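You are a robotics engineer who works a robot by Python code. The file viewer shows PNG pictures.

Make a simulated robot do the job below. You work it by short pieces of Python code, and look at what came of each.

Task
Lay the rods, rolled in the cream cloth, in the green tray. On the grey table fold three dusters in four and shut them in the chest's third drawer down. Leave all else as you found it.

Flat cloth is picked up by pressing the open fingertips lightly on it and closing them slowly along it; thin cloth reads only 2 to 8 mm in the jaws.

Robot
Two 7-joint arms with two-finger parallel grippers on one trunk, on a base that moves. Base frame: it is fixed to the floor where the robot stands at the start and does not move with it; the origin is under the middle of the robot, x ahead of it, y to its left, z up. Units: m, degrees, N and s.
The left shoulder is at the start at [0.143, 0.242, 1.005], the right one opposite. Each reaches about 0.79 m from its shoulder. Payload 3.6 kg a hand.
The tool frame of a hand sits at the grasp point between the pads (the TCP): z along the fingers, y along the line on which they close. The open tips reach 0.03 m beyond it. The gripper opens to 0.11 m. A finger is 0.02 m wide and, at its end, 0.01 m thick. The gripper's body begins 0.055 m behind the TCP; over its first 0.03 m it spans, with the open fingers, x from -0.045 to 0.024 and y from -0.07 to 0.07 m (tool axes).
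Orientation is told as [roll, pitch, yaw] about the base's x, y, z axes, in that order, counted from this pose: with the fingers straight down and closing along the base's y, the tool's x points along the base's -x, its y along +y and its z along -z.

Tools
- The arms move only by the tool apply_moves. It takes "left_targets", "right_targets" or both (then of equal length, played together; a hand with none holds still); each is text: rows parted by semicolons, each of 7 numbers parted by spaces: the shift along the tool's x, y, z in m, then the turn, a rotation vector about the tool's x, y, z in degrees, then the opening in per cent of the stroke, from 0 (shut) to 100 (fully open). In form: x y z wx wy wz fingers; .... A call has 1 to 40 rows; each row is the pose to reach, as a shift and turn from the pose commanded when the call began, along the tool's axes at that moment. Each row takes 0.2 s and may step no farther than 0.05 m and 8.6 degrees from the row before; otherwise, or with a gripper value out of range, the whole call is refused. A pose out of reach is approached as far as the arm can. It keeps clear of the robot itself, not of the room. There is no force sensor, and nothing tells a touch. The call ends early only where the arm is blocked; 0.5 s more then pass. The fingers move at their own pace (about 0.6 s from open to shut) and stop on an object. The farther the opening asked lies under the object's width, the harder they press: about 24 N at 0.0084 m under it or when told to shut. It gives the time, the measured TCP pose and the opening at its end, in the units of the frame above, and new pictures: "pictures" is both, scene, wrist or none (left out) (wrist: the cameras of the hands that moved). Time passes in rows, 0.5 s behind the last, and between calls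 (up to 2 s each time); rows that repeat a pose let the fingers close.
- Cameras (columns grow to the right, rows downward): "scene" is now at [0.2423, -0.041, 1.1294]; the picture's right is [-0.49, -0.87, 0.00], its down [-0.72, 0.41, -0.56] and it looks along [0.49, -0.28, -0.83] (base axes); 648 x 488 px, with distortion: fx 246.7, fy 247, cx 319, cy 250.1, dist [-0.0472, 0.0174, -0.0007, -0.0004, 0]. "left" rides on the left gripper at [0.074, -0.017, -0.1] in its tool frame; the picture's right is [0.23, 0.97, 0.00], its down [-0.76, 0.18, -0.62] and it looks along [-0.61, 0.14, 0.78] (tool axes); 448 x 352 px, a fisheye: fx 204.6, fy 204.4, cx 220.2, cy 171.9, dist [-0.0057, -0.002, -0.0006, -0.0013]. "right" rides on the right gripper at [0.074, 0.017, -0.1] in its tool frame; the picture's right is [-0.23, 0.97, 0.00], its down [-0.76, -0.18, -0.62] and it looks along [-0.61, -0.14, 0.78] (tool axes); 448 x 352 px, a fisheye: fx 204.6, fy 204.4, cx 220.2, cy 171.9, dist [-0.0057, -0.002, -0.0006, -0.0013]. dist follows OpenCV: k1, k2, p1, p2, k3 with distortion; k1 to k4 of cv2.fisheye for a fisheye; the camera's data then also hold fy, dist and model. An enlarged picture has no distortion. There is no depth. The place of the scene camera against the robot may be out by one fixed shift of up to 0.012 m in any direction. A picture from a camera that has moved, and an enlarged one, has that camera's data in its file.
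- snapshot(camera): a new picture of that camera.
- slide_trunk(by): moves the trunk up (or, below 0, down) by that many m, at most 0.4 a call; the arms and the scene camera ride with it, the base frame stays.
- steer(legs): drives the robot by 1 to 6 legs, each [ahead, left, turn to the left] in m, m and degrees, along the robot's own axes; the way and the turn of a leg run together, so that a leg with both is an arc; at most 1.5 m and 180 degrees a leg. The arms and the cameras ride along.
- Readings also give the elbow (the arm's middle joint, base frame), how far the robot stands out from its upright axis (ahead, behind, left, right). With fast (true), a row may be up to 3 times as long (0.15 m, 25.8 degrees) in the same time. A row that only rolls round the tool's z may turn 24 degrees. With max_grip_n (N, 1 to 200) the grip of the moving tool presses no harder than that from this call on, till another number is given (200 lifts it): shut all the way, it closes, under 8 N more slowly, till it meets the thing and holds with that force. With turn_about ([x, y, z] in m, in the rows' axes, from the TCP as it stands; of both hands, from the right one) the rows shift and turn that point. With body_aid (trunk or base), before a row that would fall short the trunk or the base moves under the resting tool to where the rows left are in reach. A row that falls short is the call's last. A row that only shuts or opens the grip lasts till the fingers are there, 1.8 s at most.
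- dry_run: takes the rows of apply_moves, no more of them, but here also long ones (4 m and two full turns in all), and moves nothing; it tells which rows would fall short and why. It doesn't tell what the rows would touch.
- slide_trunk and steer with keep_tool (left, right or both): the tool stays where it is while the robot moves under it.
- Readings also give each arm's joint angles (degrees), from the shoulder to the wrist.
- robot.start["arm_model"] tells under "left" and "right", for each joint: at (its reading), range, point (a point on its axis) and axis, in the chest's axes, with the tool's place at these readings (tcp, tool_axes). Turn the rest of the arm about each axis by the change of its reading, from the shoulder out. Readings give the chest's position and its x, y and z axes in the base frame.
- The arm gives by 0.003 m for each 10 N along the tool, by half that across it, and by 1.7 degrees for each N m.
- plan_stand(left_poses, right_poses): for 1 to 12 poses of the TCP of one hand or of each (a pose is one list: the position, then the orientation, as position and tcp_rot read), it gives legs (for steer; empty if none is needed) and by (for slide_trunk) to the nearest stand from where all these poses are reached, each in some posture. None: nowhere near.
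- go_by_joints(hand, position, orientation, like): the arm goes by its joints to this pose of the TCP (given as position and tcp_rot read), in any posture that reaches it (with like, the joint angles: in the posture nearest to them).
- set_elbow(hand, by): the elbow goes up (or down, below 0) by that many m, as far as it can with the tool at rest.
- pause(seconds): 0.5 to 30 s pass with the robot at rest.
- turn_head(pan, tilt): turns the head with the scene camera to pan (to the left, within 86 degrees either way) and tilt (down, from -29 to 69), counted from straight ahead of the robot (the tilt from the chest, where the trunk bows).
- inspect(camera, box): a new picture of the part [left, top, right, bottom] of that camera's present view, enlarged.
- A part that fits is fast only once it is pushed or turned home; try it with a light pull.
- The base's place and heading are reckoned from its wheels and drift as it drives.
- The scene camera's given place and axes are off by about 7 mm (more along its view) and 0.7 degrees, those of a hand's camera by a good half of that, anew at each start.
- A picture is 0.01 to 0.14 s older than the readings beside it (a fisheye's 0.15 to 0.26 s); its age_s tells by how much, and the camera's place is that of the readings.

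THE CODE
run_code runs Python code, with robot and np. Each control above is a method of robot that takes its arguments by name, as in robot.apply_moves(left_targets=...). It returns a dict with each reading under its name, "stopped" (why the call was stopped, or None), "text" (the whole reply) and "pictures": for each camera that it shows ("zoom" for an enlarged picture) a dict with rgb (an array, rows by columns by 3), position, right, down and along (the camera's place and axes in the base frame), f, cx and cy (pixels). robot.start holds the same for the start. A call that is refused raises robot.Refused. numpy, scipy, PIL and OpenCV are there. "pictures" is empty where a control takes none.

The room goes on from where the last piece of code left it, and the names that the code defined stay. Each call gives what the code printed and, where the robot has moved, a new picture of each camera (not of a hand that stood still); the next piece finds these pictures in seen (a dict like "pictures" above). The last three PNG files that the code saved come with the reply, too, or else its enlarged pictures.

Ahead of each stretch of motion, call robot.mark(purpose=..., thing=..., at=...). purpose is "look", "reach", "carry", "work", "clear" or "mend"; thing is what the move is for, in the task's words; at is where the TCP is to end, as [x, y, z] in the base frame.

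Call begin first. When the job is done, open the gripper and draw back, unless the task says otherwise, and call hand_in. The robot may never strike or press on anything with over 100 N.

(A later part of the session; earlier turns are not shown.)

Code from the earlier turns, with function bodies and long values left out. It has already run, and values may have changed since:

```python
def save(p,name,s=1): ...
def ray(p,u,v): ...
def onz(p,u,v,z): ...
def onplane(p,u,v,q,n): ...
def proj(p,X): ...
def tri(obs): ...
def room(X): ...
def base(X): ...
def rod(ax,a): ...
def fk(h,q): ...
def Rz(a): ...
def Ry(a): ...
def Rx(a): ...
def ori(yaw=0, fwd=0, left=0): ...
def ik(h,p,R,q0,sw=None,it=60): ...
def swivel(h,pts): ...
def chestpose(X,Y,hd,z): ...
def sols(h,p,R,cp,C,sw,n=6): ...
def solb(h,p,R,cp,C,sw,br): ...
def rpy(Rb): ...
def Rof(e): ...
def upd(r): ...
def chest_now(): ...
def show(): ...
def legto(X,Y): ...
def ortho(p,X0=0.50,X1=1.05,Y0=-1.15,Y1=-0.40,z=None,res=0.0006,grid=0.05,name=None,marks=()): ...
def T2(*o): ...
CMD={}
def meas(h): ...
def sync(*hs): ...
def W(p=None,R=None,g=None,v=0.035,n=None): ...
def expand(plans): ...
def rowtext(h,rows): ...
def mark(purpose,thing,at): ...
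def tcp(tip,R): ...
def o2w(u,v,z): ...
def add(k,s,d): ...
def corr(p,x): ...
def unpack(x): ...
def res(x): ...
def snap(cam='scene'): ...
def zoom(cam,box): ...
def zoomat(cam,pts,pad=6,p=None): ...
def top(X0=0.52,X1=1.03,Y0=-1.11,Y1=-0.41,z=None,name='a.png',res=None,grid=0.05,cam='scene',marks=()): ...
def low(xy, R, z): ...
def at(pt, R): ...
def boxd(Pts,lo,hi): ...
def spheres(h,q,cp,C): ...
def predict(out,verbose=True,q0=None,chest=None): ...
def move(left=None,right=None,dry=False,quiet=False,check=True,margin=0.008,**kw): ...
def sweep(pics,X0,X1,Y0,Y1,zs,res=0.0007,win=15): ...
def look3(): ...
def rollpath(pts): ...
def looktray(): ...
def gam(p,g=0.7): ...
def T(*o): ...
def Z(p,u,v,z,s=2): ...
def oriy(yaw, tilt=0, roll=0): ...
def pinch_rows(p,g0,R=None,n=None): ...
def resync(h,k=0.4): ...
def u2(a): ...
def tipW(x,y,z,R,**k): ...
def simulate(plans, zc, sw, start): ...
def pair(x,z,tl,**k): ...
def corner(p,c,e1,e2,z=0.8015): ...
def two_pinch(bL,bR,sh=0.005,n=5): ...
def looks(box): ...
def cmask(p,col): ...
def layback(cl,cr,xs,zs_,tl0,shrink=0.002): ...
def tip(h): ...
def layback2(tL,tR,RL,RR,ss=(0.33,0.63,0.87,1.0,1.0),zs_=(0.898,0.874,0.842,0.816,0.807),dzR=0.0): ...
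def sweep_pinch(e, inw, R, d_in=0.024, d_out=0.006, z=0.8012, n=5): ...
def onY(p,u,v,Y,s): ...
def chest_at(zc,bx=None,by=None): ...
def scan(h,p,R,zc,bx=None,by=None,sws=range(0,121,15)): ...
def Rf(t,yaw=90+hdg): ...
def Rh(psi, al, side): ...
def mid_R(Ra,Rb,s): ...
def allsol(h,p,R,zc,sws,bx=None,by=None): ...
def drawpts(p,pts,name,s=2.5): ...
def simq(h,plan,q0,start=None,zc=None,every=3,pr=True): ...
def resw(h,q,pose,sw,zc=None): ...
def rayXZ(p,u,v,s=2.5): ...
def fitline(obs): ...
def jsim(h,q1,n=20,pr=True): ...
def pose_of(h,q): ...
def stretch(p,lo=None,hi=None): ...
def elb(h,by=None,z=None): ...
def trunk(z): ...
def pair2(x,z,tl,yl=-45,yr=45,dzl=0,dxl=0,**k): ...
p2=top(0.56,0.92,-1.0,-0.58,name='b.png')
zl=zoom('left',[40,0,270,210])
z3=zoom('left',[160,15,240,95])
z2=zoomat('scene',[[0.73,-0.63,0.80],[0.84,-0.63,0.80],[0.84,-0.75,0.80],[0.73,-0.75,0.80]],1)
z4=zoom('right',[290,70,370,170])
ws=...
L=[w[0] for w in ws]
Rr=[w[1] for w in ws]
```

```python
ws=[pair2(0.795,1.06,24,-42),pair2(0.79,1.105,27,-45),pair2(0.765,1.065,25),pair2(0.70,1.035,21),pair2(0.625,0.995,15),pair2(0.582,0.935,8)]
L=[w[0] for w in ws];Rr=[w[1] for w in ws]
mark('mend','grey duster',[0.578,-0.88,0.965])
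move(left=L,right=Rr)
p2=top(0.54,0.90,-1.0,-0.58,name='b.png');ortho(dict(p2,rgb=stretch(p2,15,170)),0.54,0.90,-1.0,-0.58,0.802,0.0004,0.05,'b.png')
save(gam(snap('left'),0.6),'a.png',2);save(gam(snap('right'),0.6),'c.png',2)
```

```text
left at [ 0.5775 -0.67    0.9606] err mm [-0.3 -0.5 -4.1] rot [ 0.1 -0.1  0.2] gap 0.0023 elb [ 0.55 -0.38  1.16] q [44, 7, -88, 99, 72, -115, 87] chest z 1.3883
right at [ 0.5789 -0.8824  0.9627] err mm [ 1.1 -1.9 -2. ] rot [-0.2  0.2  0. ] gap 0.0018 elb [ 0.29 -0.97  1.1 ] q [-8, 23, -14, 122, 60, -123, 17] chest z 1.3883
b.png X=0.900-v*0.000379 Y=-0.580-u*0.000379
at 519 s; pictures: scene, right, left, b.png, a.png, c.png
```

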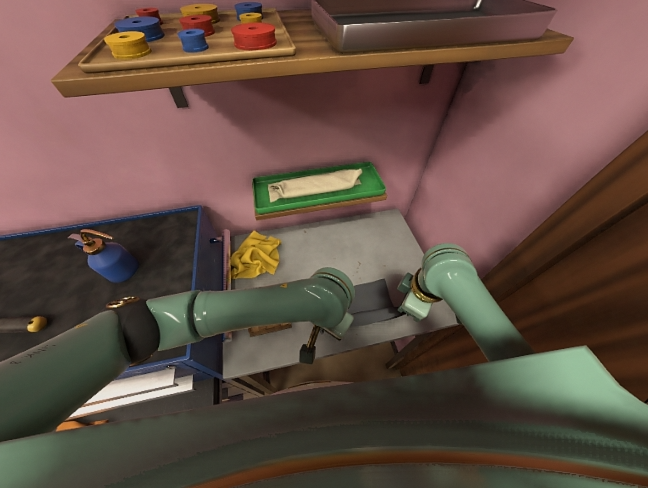

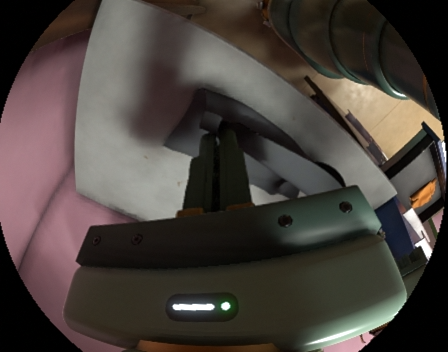

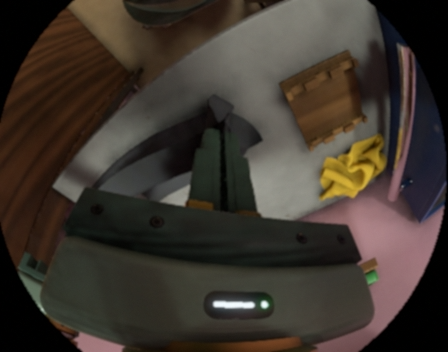

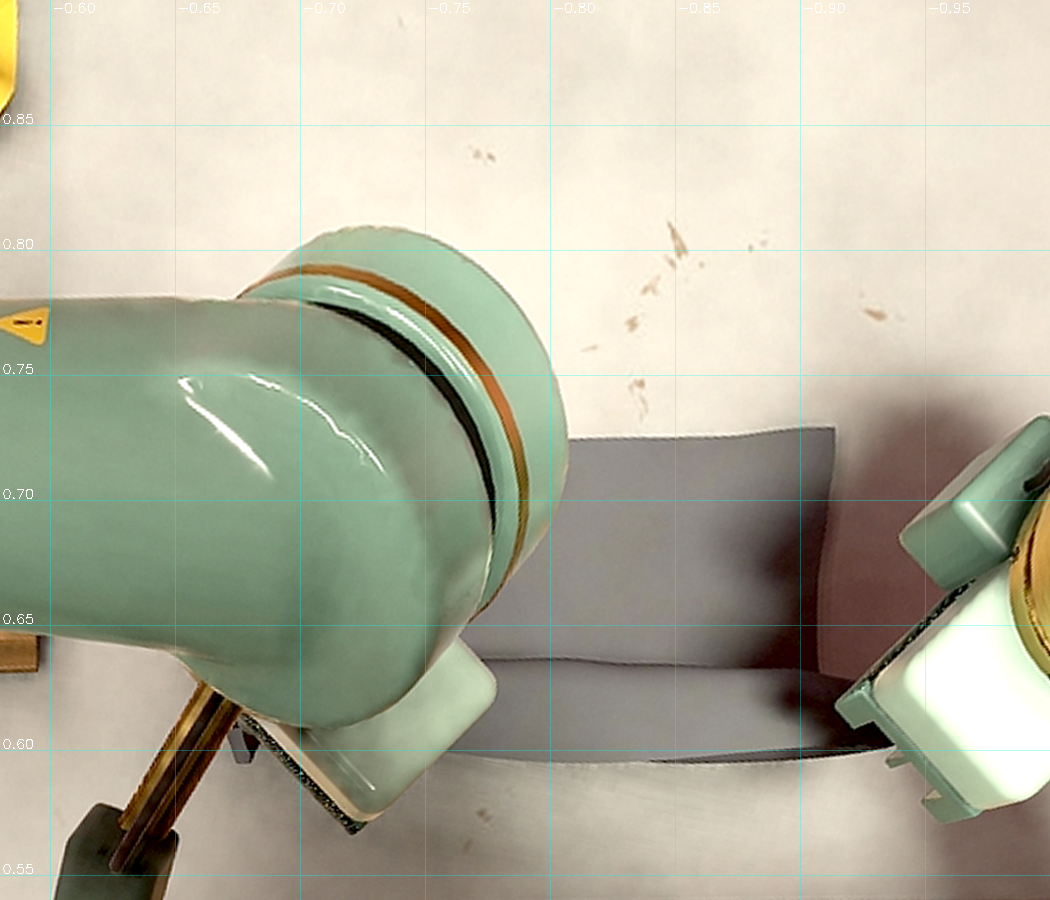

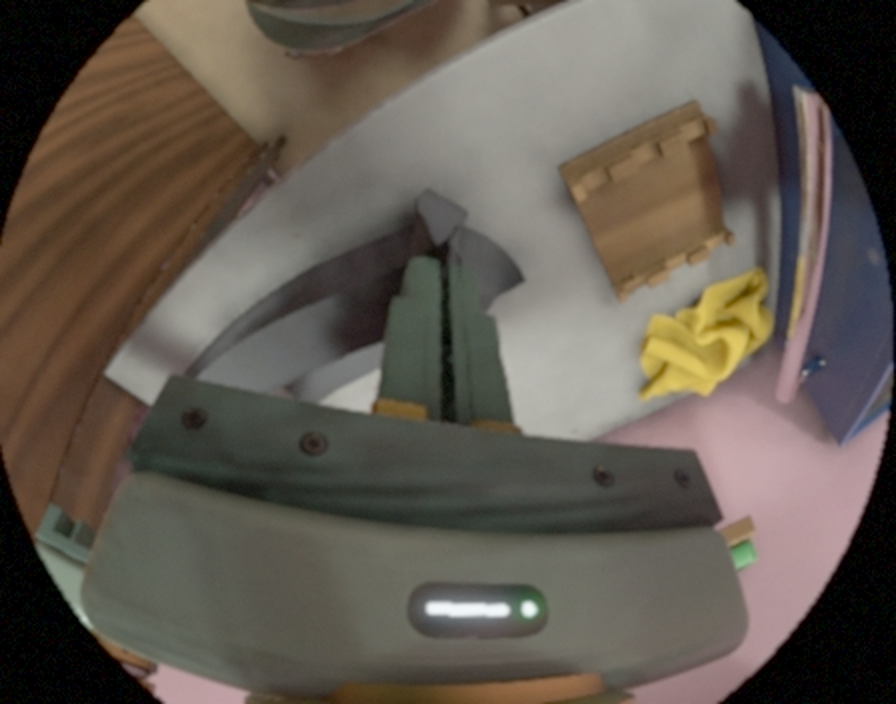

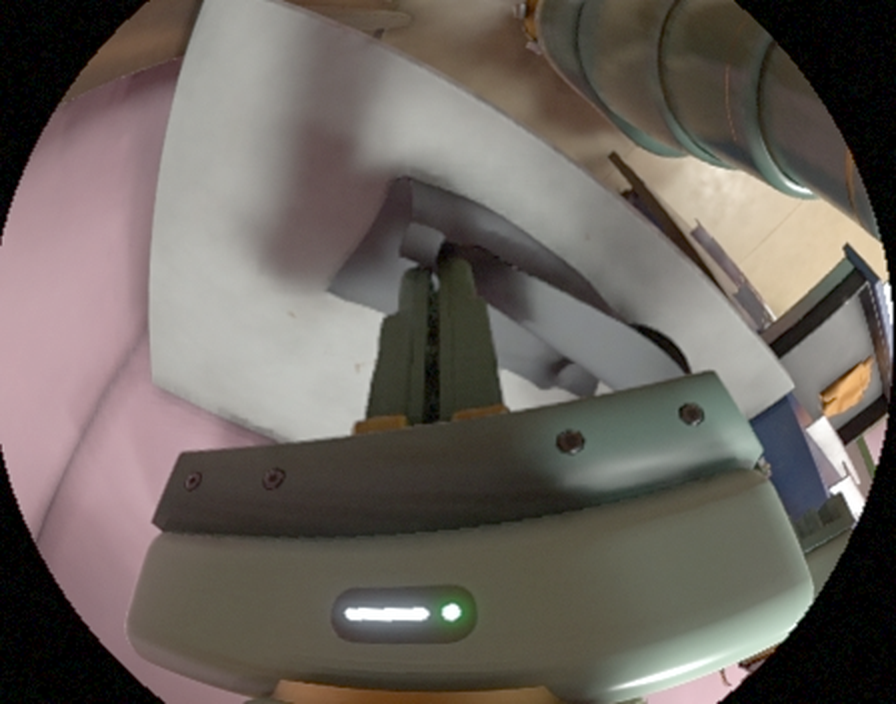

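```python
z3=zoom('left',[205,90,285,180]);save(stretch(z3,10,130),'a.png',1.8)
z4=zoom('right',[240,150,330,215]);save(stretch(z4,10,130),'c.png',1.8)
p=snap('left');ortho(dict(p,rgb=stretch(p,10,170)),0.58,0.80,-0.80,-0.58,0.802,0.0003,0.02,'b.png')
```

```text
at 519 s; pictures: a.png, c.png, b.png
```

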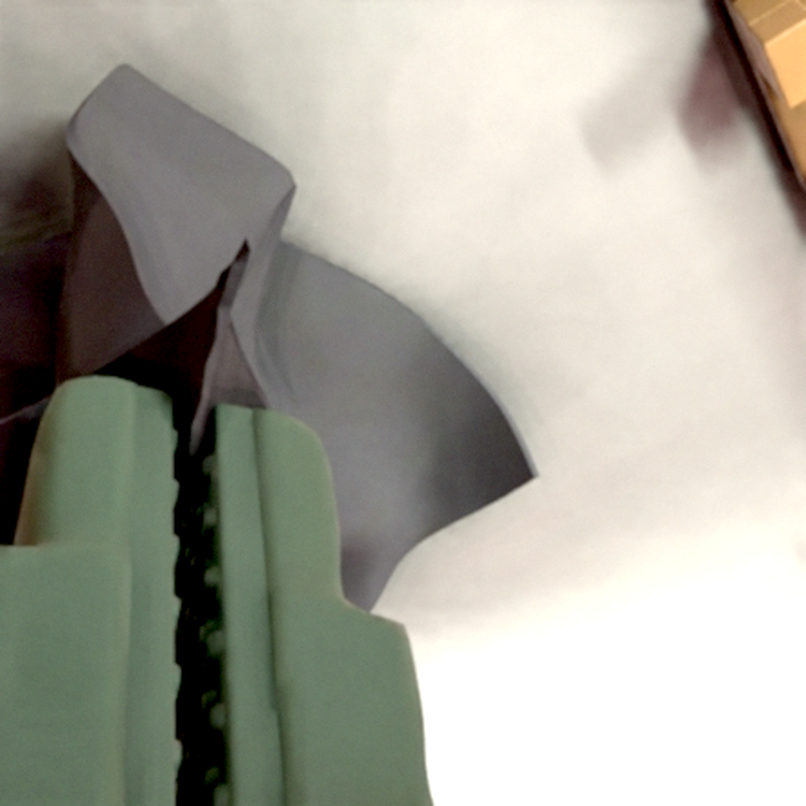

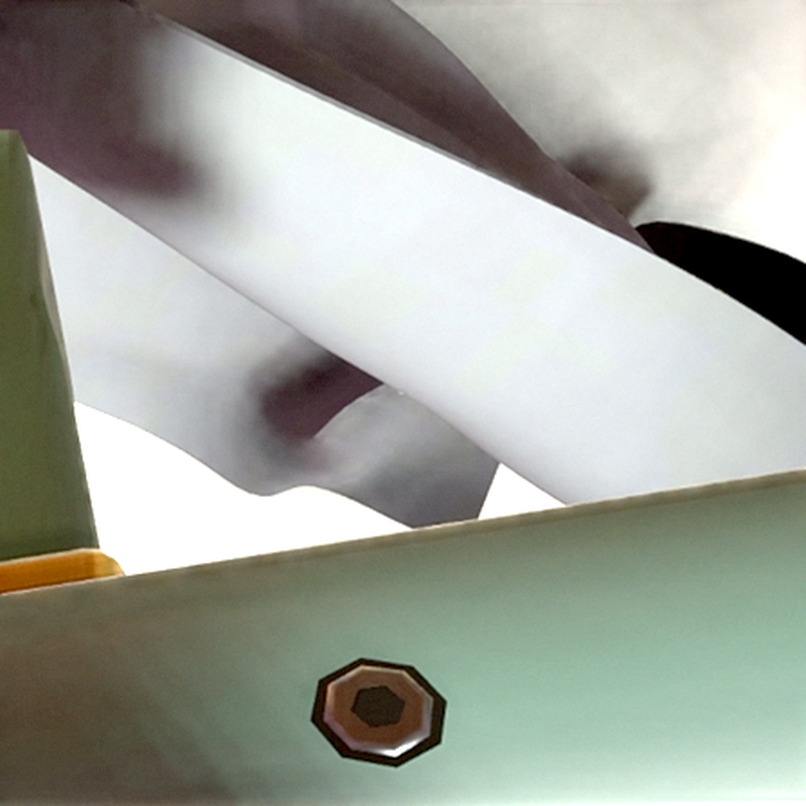

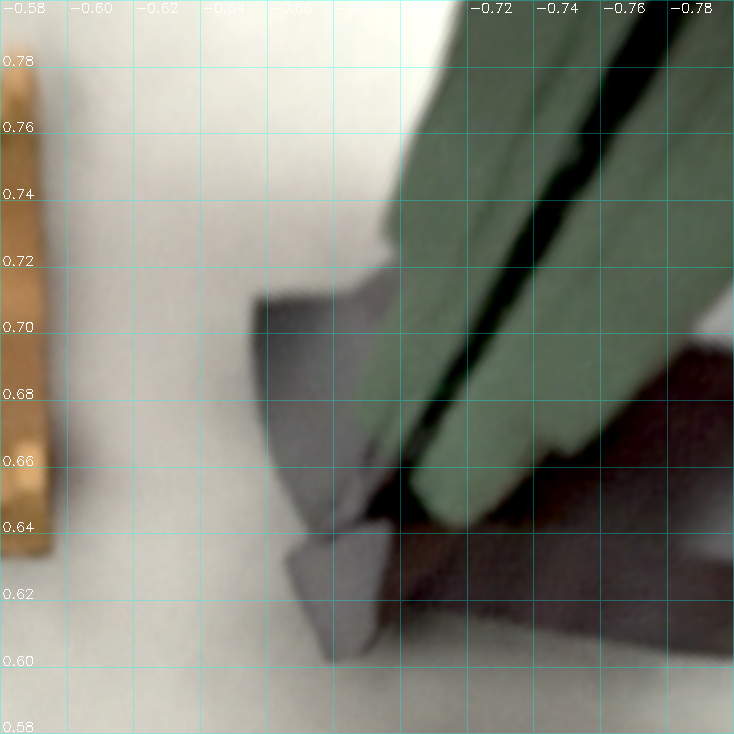

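```python
ws=[pair2(0.566,0.895,5),pair2(0.556,0.85,3)]
L=[w[0] for w in ws]+[W(g=0.032,n=3),tipW(0.585,-0.668,0.89,ori(-62,4))]
Rr=[w[1] for w in ws]+[W(g=0.032,n=3),tipW(0.585,-0.882,0.89,ori(62,4))]
L2=[tipW(0.675,-0.675,0.875,ori(-125,6))];R2=[tipW(0.70,-0.893,0.875,ori(125,3))]
move(left=L+L2,right=Rr+R2,dry=True)
```

```text
pred left 18 rows bad [] elbow [ 0.52 -0.41  1.13] [ 0.58 -0.38  1.19] q [37, 1, -95, 71, 63, -111, -18] [53, 7, -89, 97, 73, -86, 84]
 pred right 18 rows bad [] elbow [ 0.27 -1.    1.1 ] [ 0.42 -0.97  1.13] q [-10, 23, -35, 86, 50, -119, -69] [22, 29, -15, 120, 65, -103, 15]
  every row is in reach
at 519 s; pictures: scene
```

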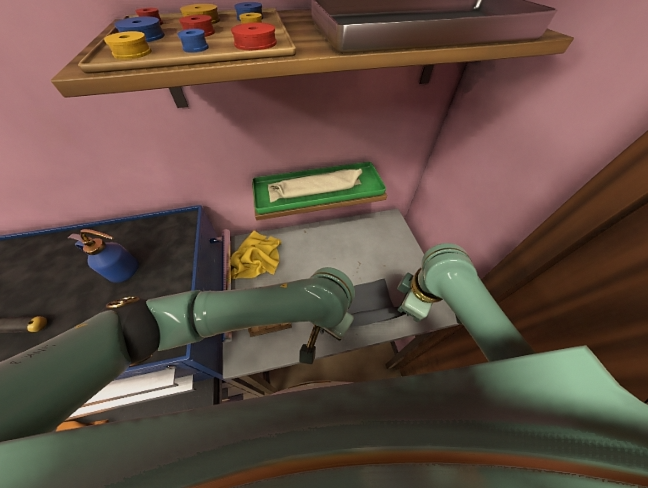

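```python
move(left=L[:3],right=Rr[:3])
mark('reach','grey duster',[0.71,-0.895,0.83])
move(left=L[3:]+L2,right=Rr[3:]+R2)
for h,c,n in(('left',(0.70,-0.68),'a.png'),('right',(0.71,-0.895),'c.png')):
    p=snap(h);ortho(dict(p,rgb=stretch(p,10,170)),c[0]-0.08,c[0]+0.06,c[1]-0.07,c[1]+0.07,0.8015,0.0002,0.02,n)
p2=top(0.50,0.86,-1.0,-0.58,name='b.png');ortho(dict(p2,rgb=stretch(p2,15,170)),0.50,0.86,-1.0,-0.58,0.802,0.0004,0.05,'b.png')
```

```text
left at [ 0.5519 -0.6696  0.8786] err mm [-2.5 -0.1 -1.4] rot [-0.1  0.   0.2] gap 0.0322 elb [ 0.52 -0.39  1.13] q [37, 5, -91, 86, 63, -98, 75] chest z 1.3883
right at [ 0.5568 -0.8813  0.8793] err mm [ 2.3 -0.8 -0.7] rot [ 0.1 -0.  -0. ] gap 0.0319 elb [ 0.27 -0.97  1.1 ] q [-10, 24, -18, 109, 50, -105, 8] chest z 1.3883
left at [ 0.6704 -0.6763  0.9027] err mm [-1.5 -1.3 -2.1] rot [-0.2  0.3 -0. ] gap 0.0322 elb [ 0.58 -0.41  1.19] q [52, 1, -94, 70, 72, -86, -19] chest z 1.3887
right at [ 0.7003 -0.8913  0.9037] err mm [ 1.8  1.7 -1.3] rot [-0.1  0.1  0. ] gap 0.0319 elb [ 0.42 -1.    1.13] q [22, 28, -36, 84, 65, -102, -68] chest z 1.3887
b.png X=0.860-v*0.000379 Y=-0.580-u*0.000379
at 524 s; pictures: scene, right, left, a.png, c.png, b.png
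```

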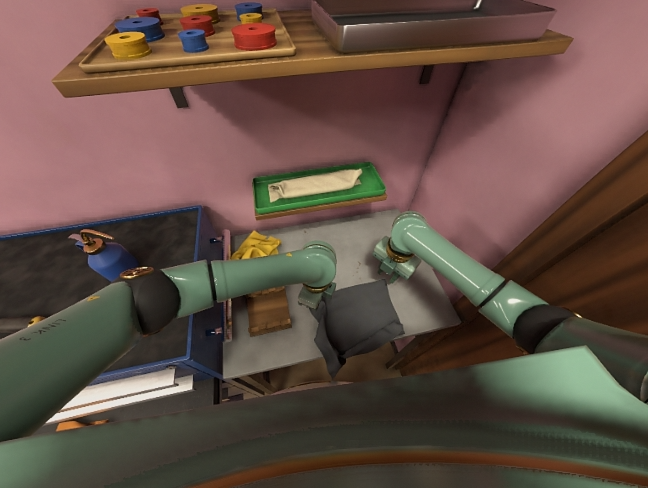

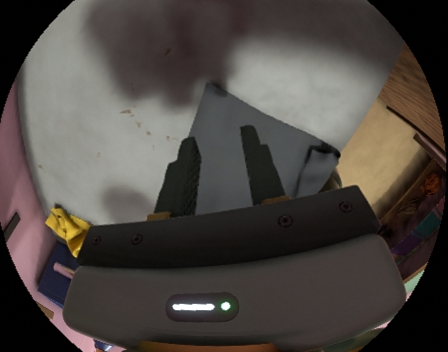

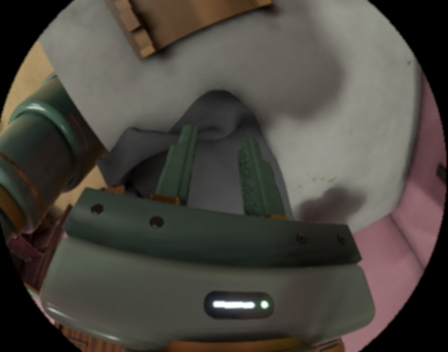

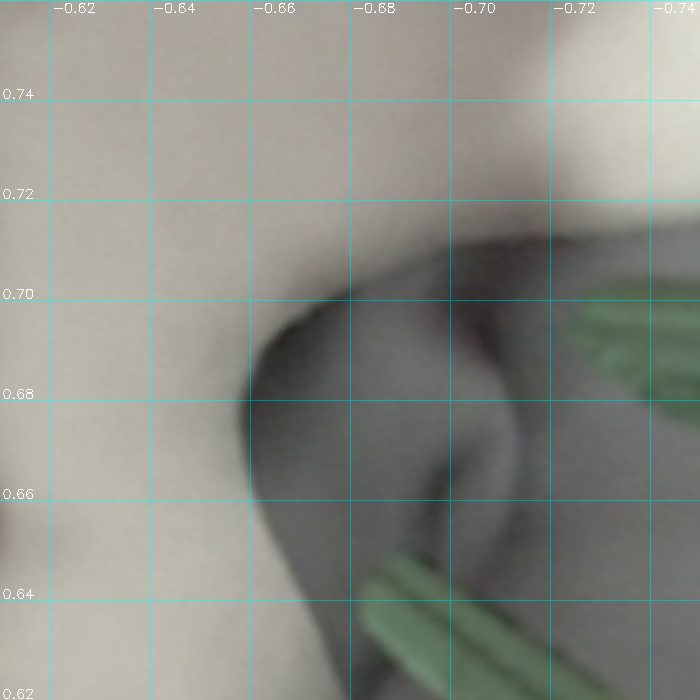

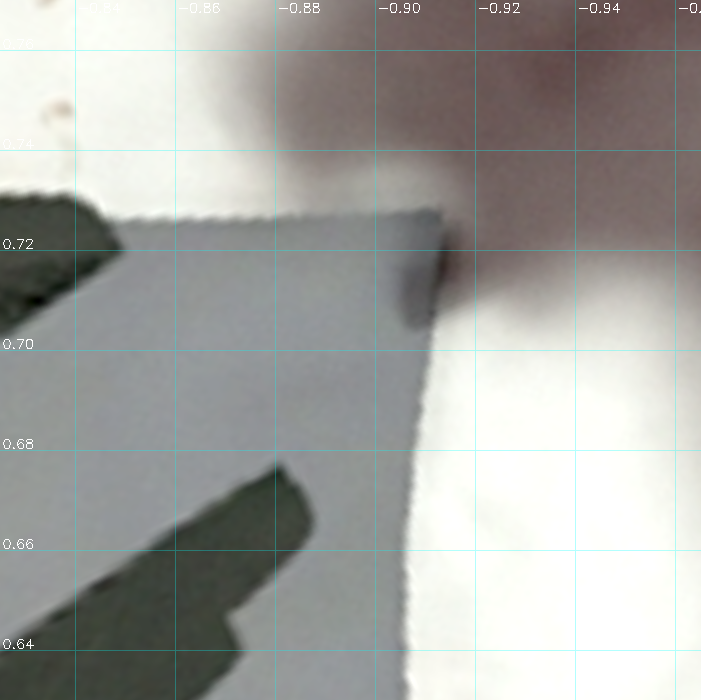

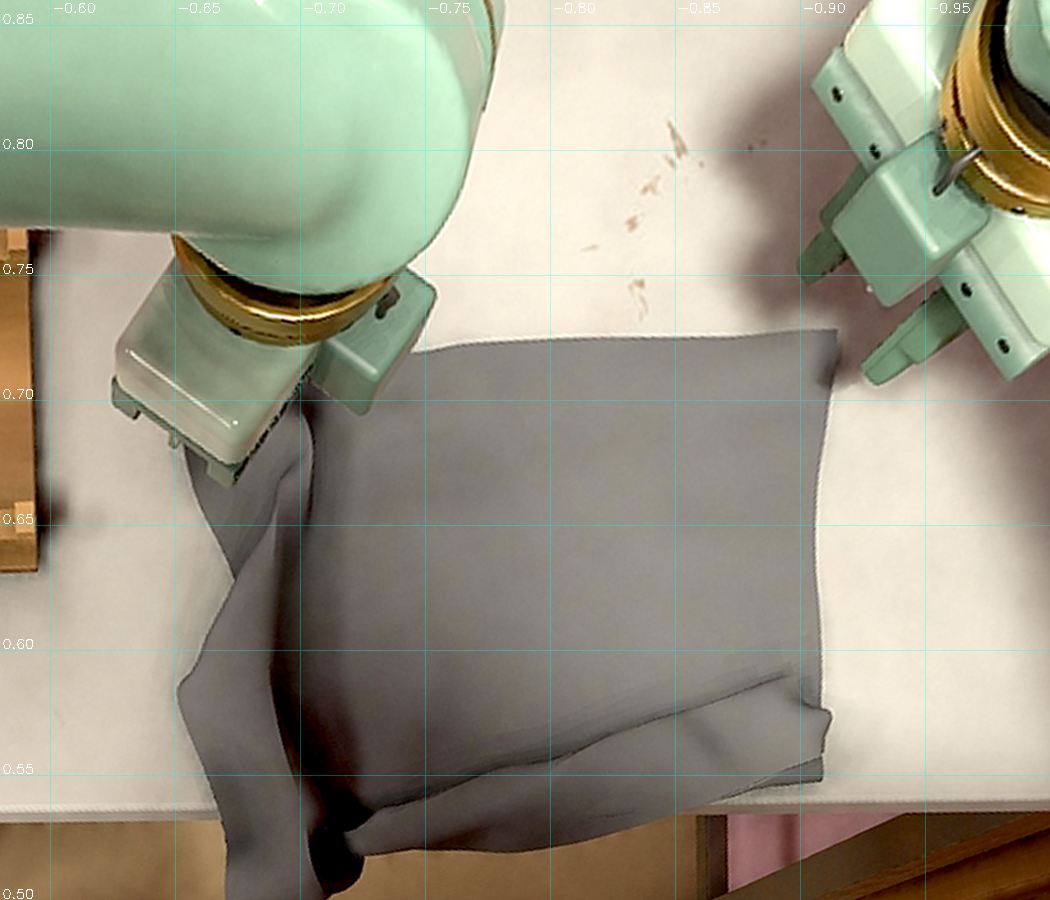

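```python
z5=zoom('left',[170,75,275,160]);save(stretch(z5,10,120),'a.png',2)
z6=zoomat('scene',[[0.62,-0.63,0.80],[0.74,-0.63,0.80],[0.74,-0.75,0.80],[0.62,-0.75,0.80]],1);save(stretch(z6,15,110),'b.png',1.5)
o,d=ray(z3,535/1.8,476/1.8)
pts=[room(o+d*(zz-o[2])/d[2]) for zz in(0.80,0.81,0.82,0.83,0.84)];print(np.round(pts,4))
drawpts(dict(z5,rgb=stretch(z5,10,120)),pts,'c.png',2)
```

```text
[[ 0.7144 -0.6559  0.8   ]
 [ 0.706  -0.6549  0.81  ]
 [ 0.6975 -0.6539  0.82  ]
 [ 0.6891 -0.6529  0.83  ]
 [ 0.6806 -0.6519  0.84  ]]
at 524 s; pictures: a.png, b.png, c.png
```

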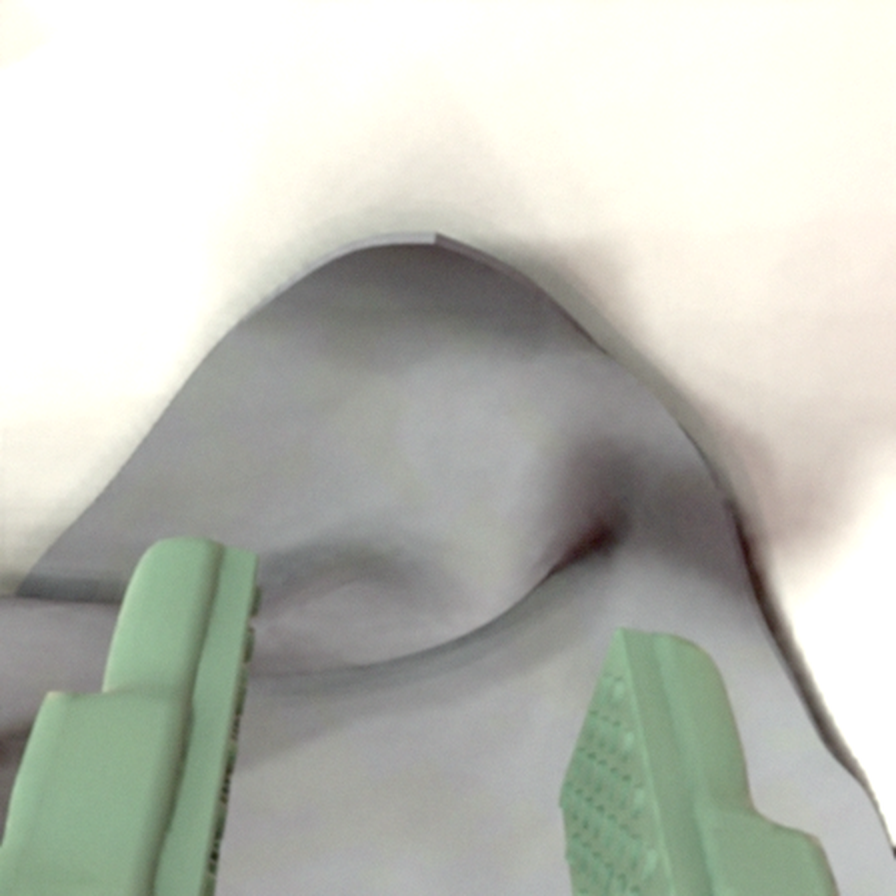

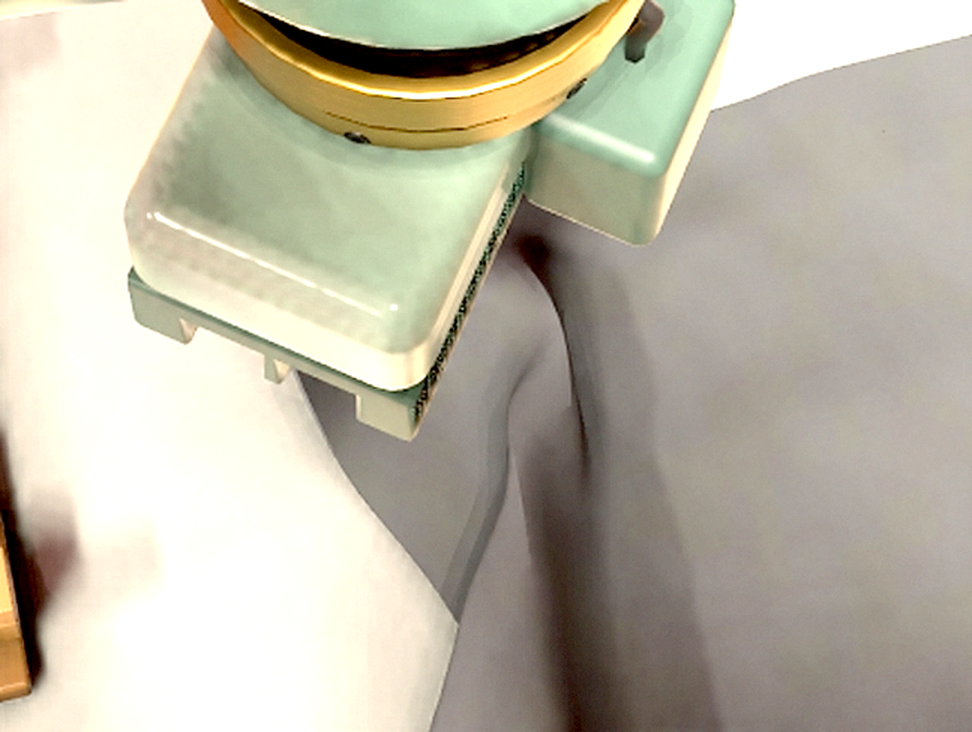

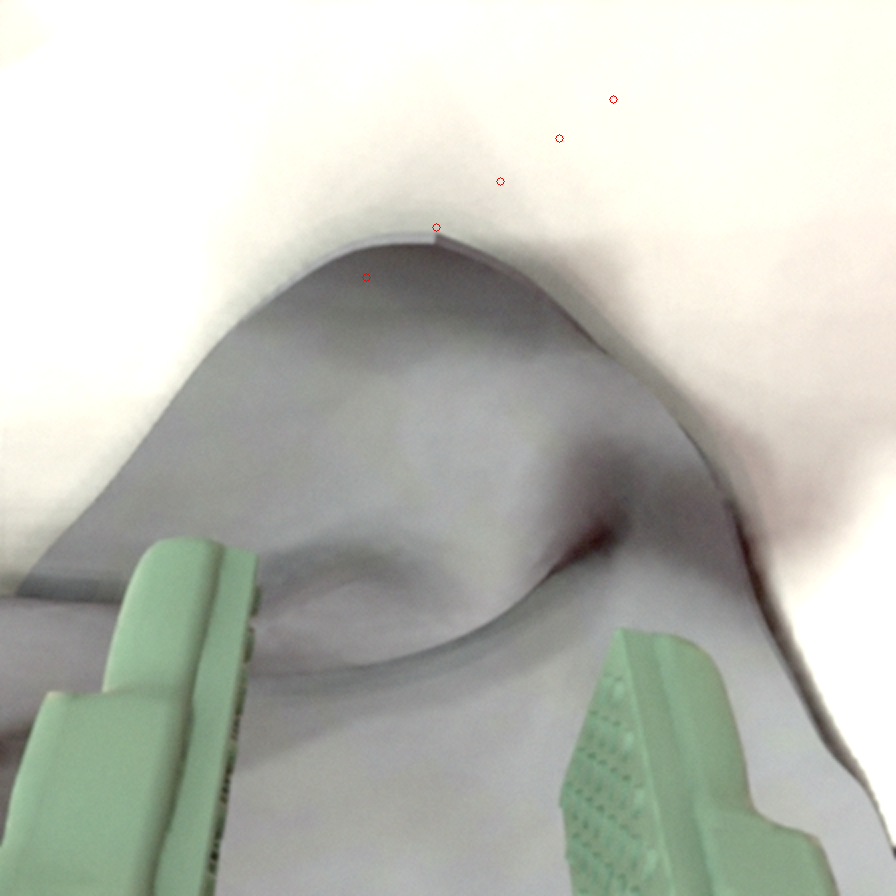

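```python
print(T((z3,535,476,1.8),(z5,437,236,2)))
print(room(z5['position']),room(z3['position']))
for zz in(0.8015,0.81,0.82,0.83):print(Z(z5,437,236,zz))
for u,v in((240,325),(20,590),(610,355),(735,505),(400,400),(400,560),(420,660),(600,540)):print((u,v),Z(z5,u,v,0.803))
p=snap('left');ortho(dict(p,rgb=stretch(p,10,170)),0.62,0.76,-0.75,-0.61,0.8015,0.0002,0.02,'a.png')
ortho(dict(z5,rgb=stretch(z5,10,170)),0.62,0.76,-0.75,-0.61,0.8015,0.0002,0.02,'b.png')
```

```text
(array([ 0.6888, -0.6533,  0.8304]), [0.0004, 0.0004])
[ 0.688  -0.6063  1.0067] [ 0.4999 -0.6305  1.0537]
[ 0.689  -0.6615  0.8015]
[ 0.689  -0.6592  0.81  ]
[ 0.6889 -0.6565  0.82  ]
[ 0.6889 -0.6538  0.83  ]
(240, 325) [ 0.6622 -0.6609  0.803 ]
(20, 590) [ 0.6189 -0.6807  0.803 ]
(610, 355) [ 0.7043 -0.6838  0.803 ]
(735, 505) [ 0.714  -0.7108  0.803 ]
(400, 400) [ 0.6769 -0.678   0.803 ]
(400, 560) [ 0.6682 -0.6987  0.803 ]
(420, 660) [ 0.6648 -0.7143  0.803 ]
(600, 540) [ 0.695  -0.7077  0.803 ]
at 524 s; pictures: a.png, b.png
```

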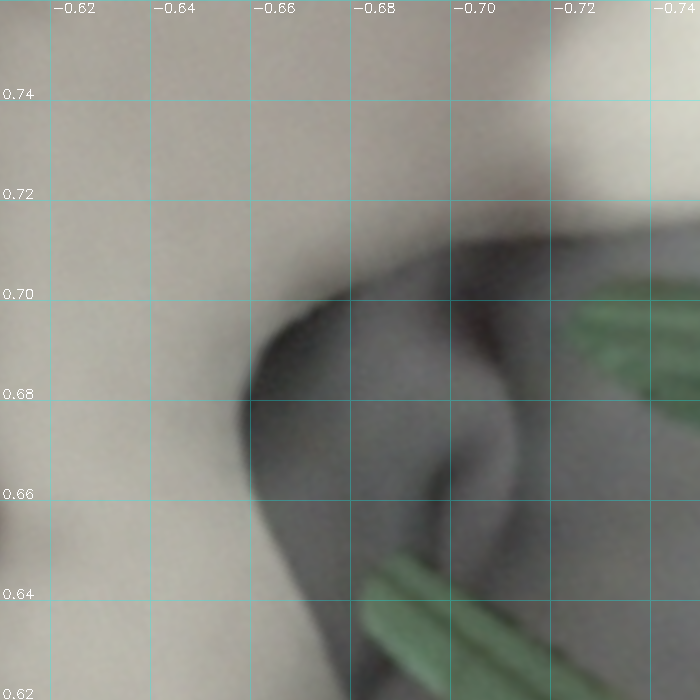

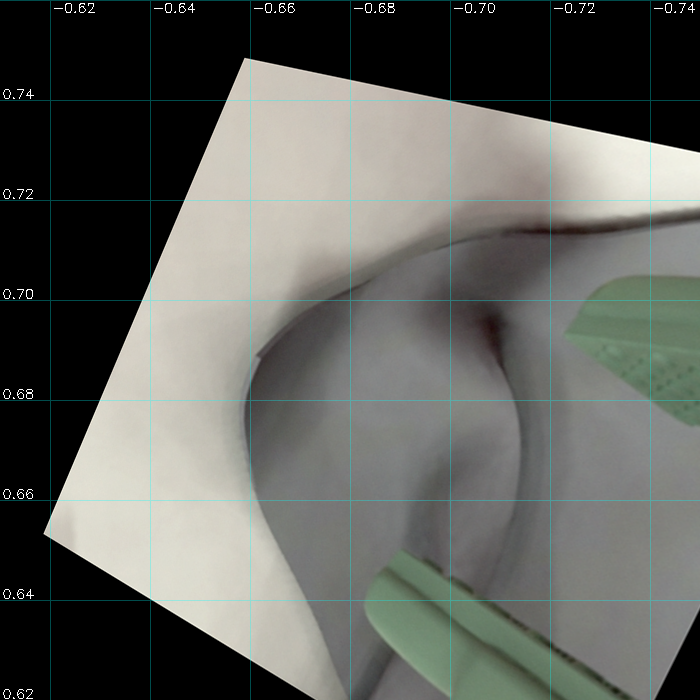

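```python
elb('right',-0.025)
RL,RR=ori(-121),ori(132)
cL=np.array([0.686,-0.668]);cR=np.array([0.711,-0.8955])
pL,pR=low(cL,RL,0.8003),low(cR,RR,0.8003)
L=[tipW(0.677,-0.683,0.835,RL),tipW(0.681,-0.676,0.817,RL,v=0.015),W(pL+[-0.001,-0.002,0.007],RL,v=0.012)]
Rr=[tipW(0.707,-0.895,0.84,ori(131)),tipW(0.71,-0.8955,0.82,RR),W(pR+[0,0,0.007],RR)]
move(left=L,right=Rr)
for h,n in(('left','a.png'),('right','c.png')):
    save(stretch(zoom(h,[150,70,290,190]),5,130),n,1.5)
```

```text
right elbow [ 0.407 -0.957  1.109] None [17, 19, -22, 84, 57, -109, -75] err [ 1.2 -0.1 -1.1]
left at [ 0.6848 -0.6693  0.8363] err mm [-0.2  0.7 -1. ] rot [-0.1  0.1 -0.1] gap 0.0322 elb [ 0.55 -0.46  1.17] q [47, -8, -91, 43, 74, -74, -37] chest z 1.3884
right at [ 0.7097 -0.8964  0.8363] err mm [-1.3 -0.9 -1. ] rot [ 0.1  0.1 -0.1] gap 0.0319 elb [ 0.44 -0.94  1.12] q [23, 17, -28, 64, 52, -92, -92] chest z 1.3884
at 527 s; pictures: scene, right, left, a.png, c.png
```

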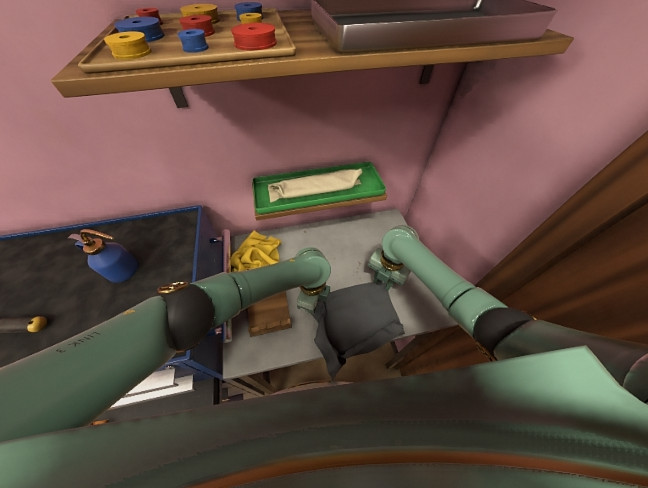

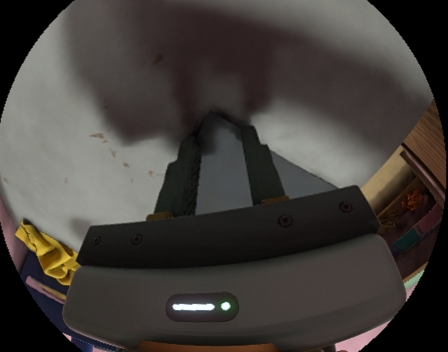

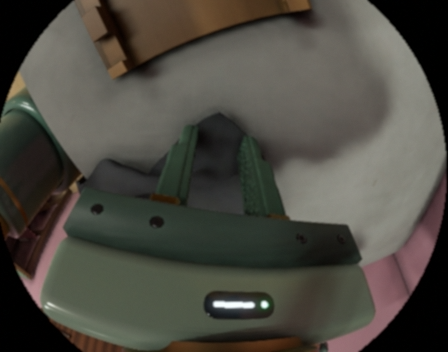

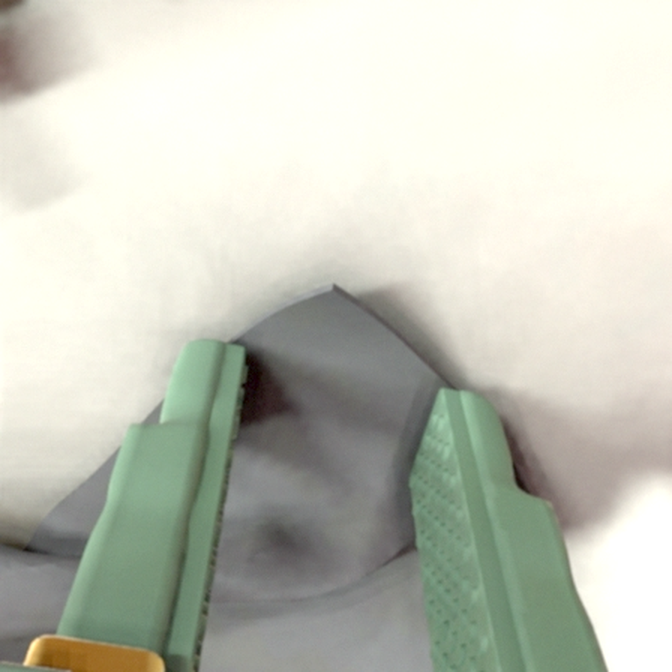

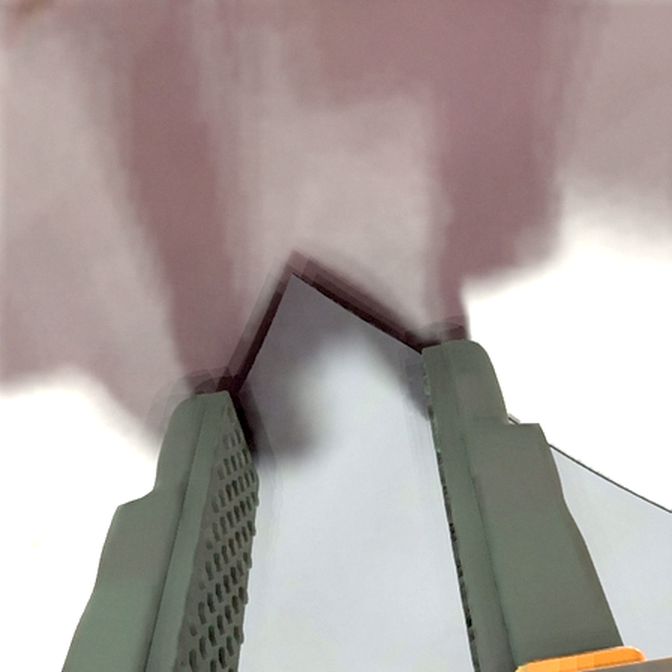

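```python
show()
eL=meas('left')[0]-CMD['left'][0];eR=meas('right')[0]-CMD['right'][0]
bL=pL-eL;bR=pR-eR
a_,b_=two_pinch(bL,bR,sh=0.002)
move(left=a_,right=b_)
for h,n in(('left','a.png'),('right','c.png')):
    save(stretch(zoom(h,[160,80,280,180]),5,130),n,1.2)
print(np.linalg.norm(tip('left')-tip('right')))
```

```text
t 527.0 stop None base [ 0.2955 -0.6162] -3.7 chest [ 0.3059 -0.6145  1.3884] out [0.494, 0.311, 0.301, 0.39]
  left [ 0.6848 -0.6693  0.8363] z [-0. -0. -1.] y [ 0.86 -0.52  0.  ] gap 0.0322 elb [ 0.551 -0.46   1.173] q [47.0, -8.0, -91.0, 43.0, 74.0, -74.0, -37.0] sw 67
  right [ 0.7097 -0.8964  0.8363] z [-0.  0. -1.] y [-0.74 -0.67  0.  ] gap 0.0319 elb [ 0.442 -0.943  1.116] q [23.0, 17.0, -28.0, 64.0, 52.0, -92.0, -92.0] sw 33
left at [ 0.6871 -0.6707  0.8328] err mm [ 0.6 -0.   1.5] rot [-0.   0.1 -0. ] gap 0.0 elb [ 0.55 -0.46  1.17] q [47, -9, -90, 39, 74, -72, -40] chest z 1.3884
right at [ 0.7129 -0.8936  0.831 ] err mm [ 0.8 -1.  -0.3] rot [ 0.3 -0.2 -0. ] gap 0.0025 elb [ 0.44 -0.94  1.12] q [24, 16, -28, 62, 52, -91, -93] chest z 1.3884
0.22341289215592233
at 531 s; pictures: scene, right, left, a.png, c.png
```

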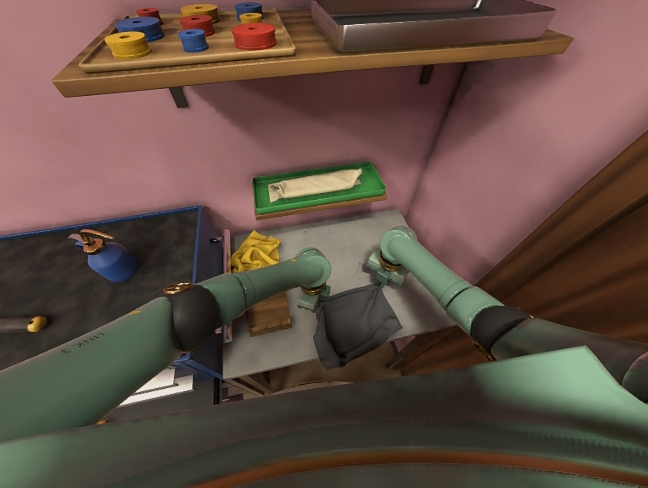

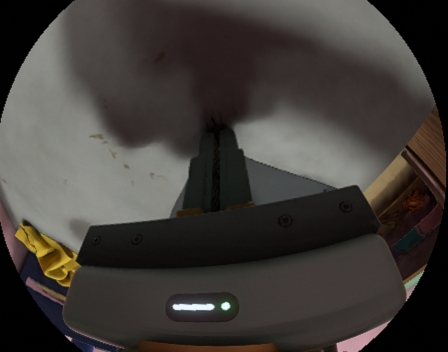

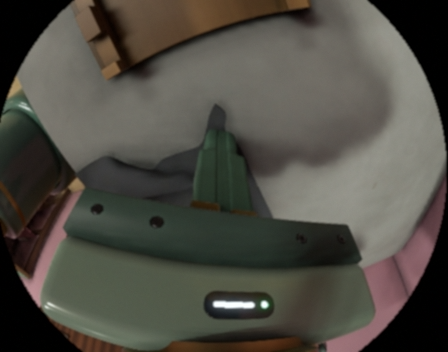

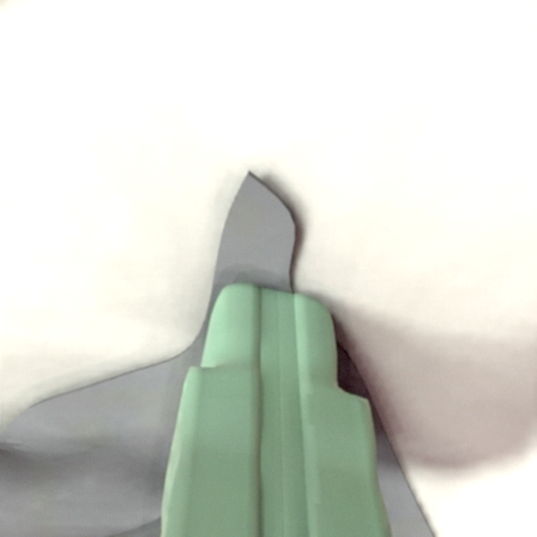

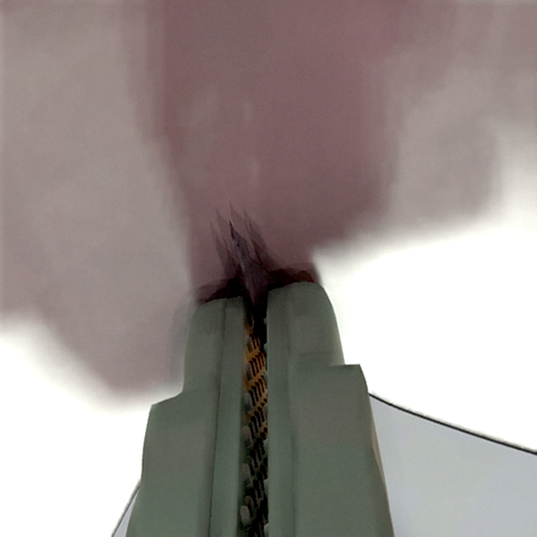

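```python
mark('mend','grey duster',tip('left')+[0,0,0.05])
t_=tip('left')
move(left=[tipW(t_[0],t_[1],0.812,RL,n=2),tipW(t_[0]-0.002,t_[1]-0.003,0.832,RL,g=0.036,n=3)])
z5=zoom('left',[150,60,290,190]);save(stretch(z5,5,130),'a.png',2)
ortho(dict(z5,rgb=stretch(z5,10,170)),0.63,0.75,-0.73,-0.61,0.803,0.00017,0.02,'b.png')
z6=zoomat('scene',[[0.62,-0.63,0.80],[0.74,-0.63,0.80],[0.74,-0.75,0.80],[0.62,-0.75,0.80]],1);save(stretch(z6,15,110),'c.png',1.3)
```

```text
left at [ 0.6809 -0.6739  0.8594] err mm [-3.5 -0.2 -2.6] rot [-0.1  0.1 -0. ] gap 0.0364 elb [ 0.57 -0.44  1.18] q [50, -5, -92, 51, 77, -78, -30] chest z 1.3886
at 532 s; pictures: scene, left, a.png, b.png, c.png
```

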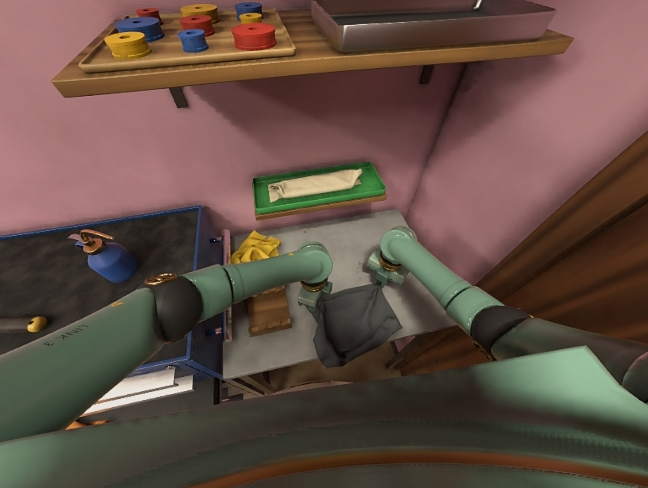

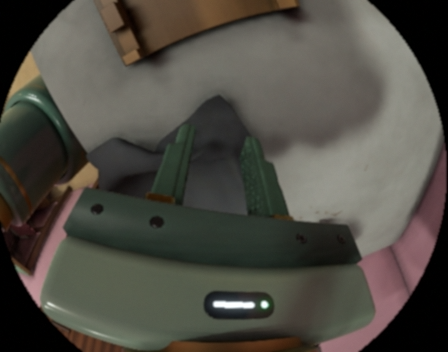

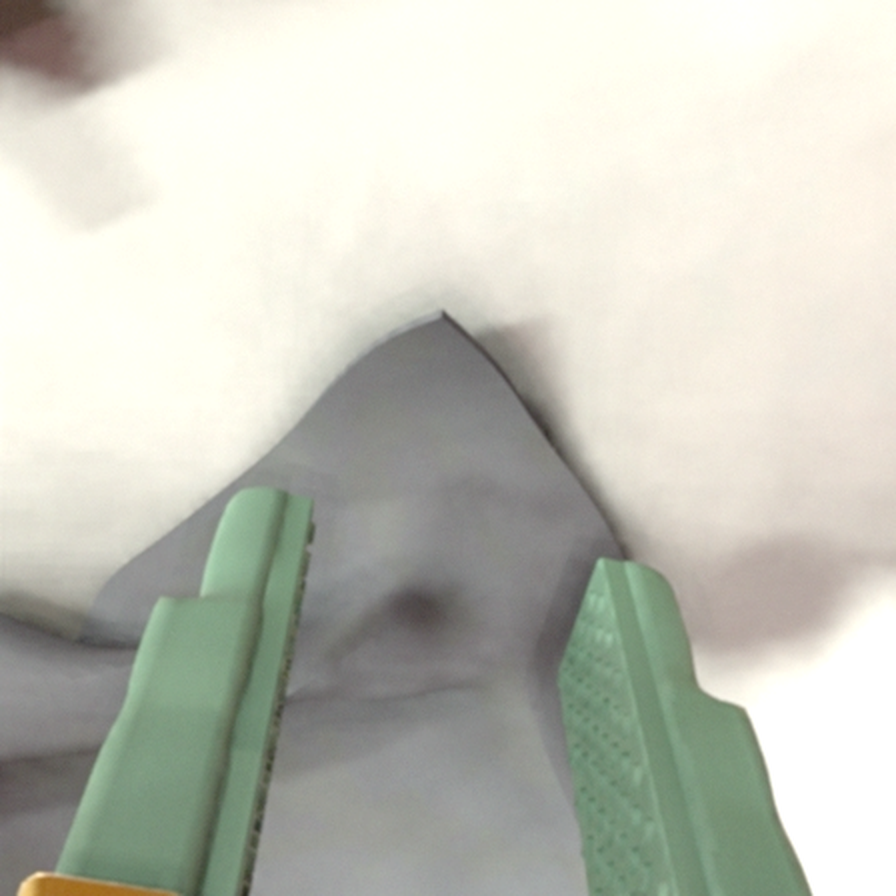

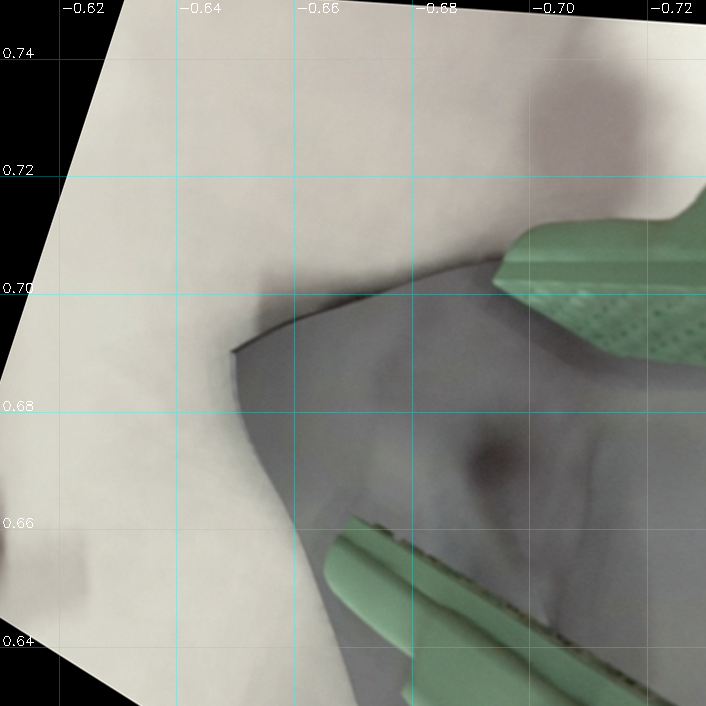

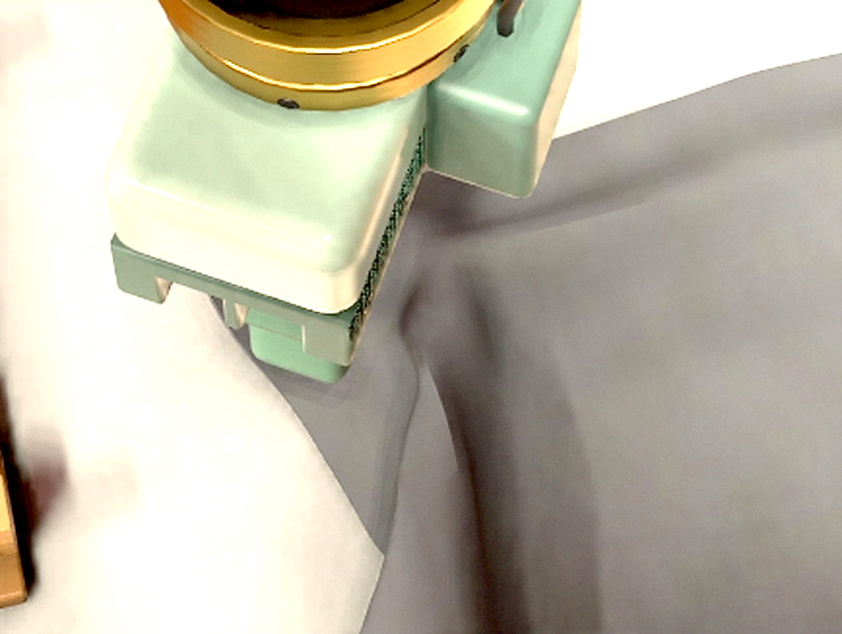

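```python
RL=oriy(-71,0,-2.5);inw=np.array([-0.945,-0.326]);eD=[0.698,-0.668]
p0,g0,rows=sweep_pinch(eD,inw,RL,d_in=0.023,d_out=0.010,z=0.8010)
L=[tipW(0.69,-0.671,0.828,oriy(-85,0,-2),g=g0),W(p0+[0,0,0.009],RL)]
move(left=L)
z5=zoom('left',[150,60,290,190]);save(stretch(z5,5,130),'a.png',1.6)
```

```text
left at [ 0.693  -0.6689  0.8376] err mm [-0.1  0.8 -2.4] rot [-0.   0.4  0.4] gap 0.0332 elb [ 0.55 -0.47  1.18] q [46, -9, -86, 37, 75, -75, 7] chest z 1.3886
at 534 s; pictures: scene, left, a.png
```

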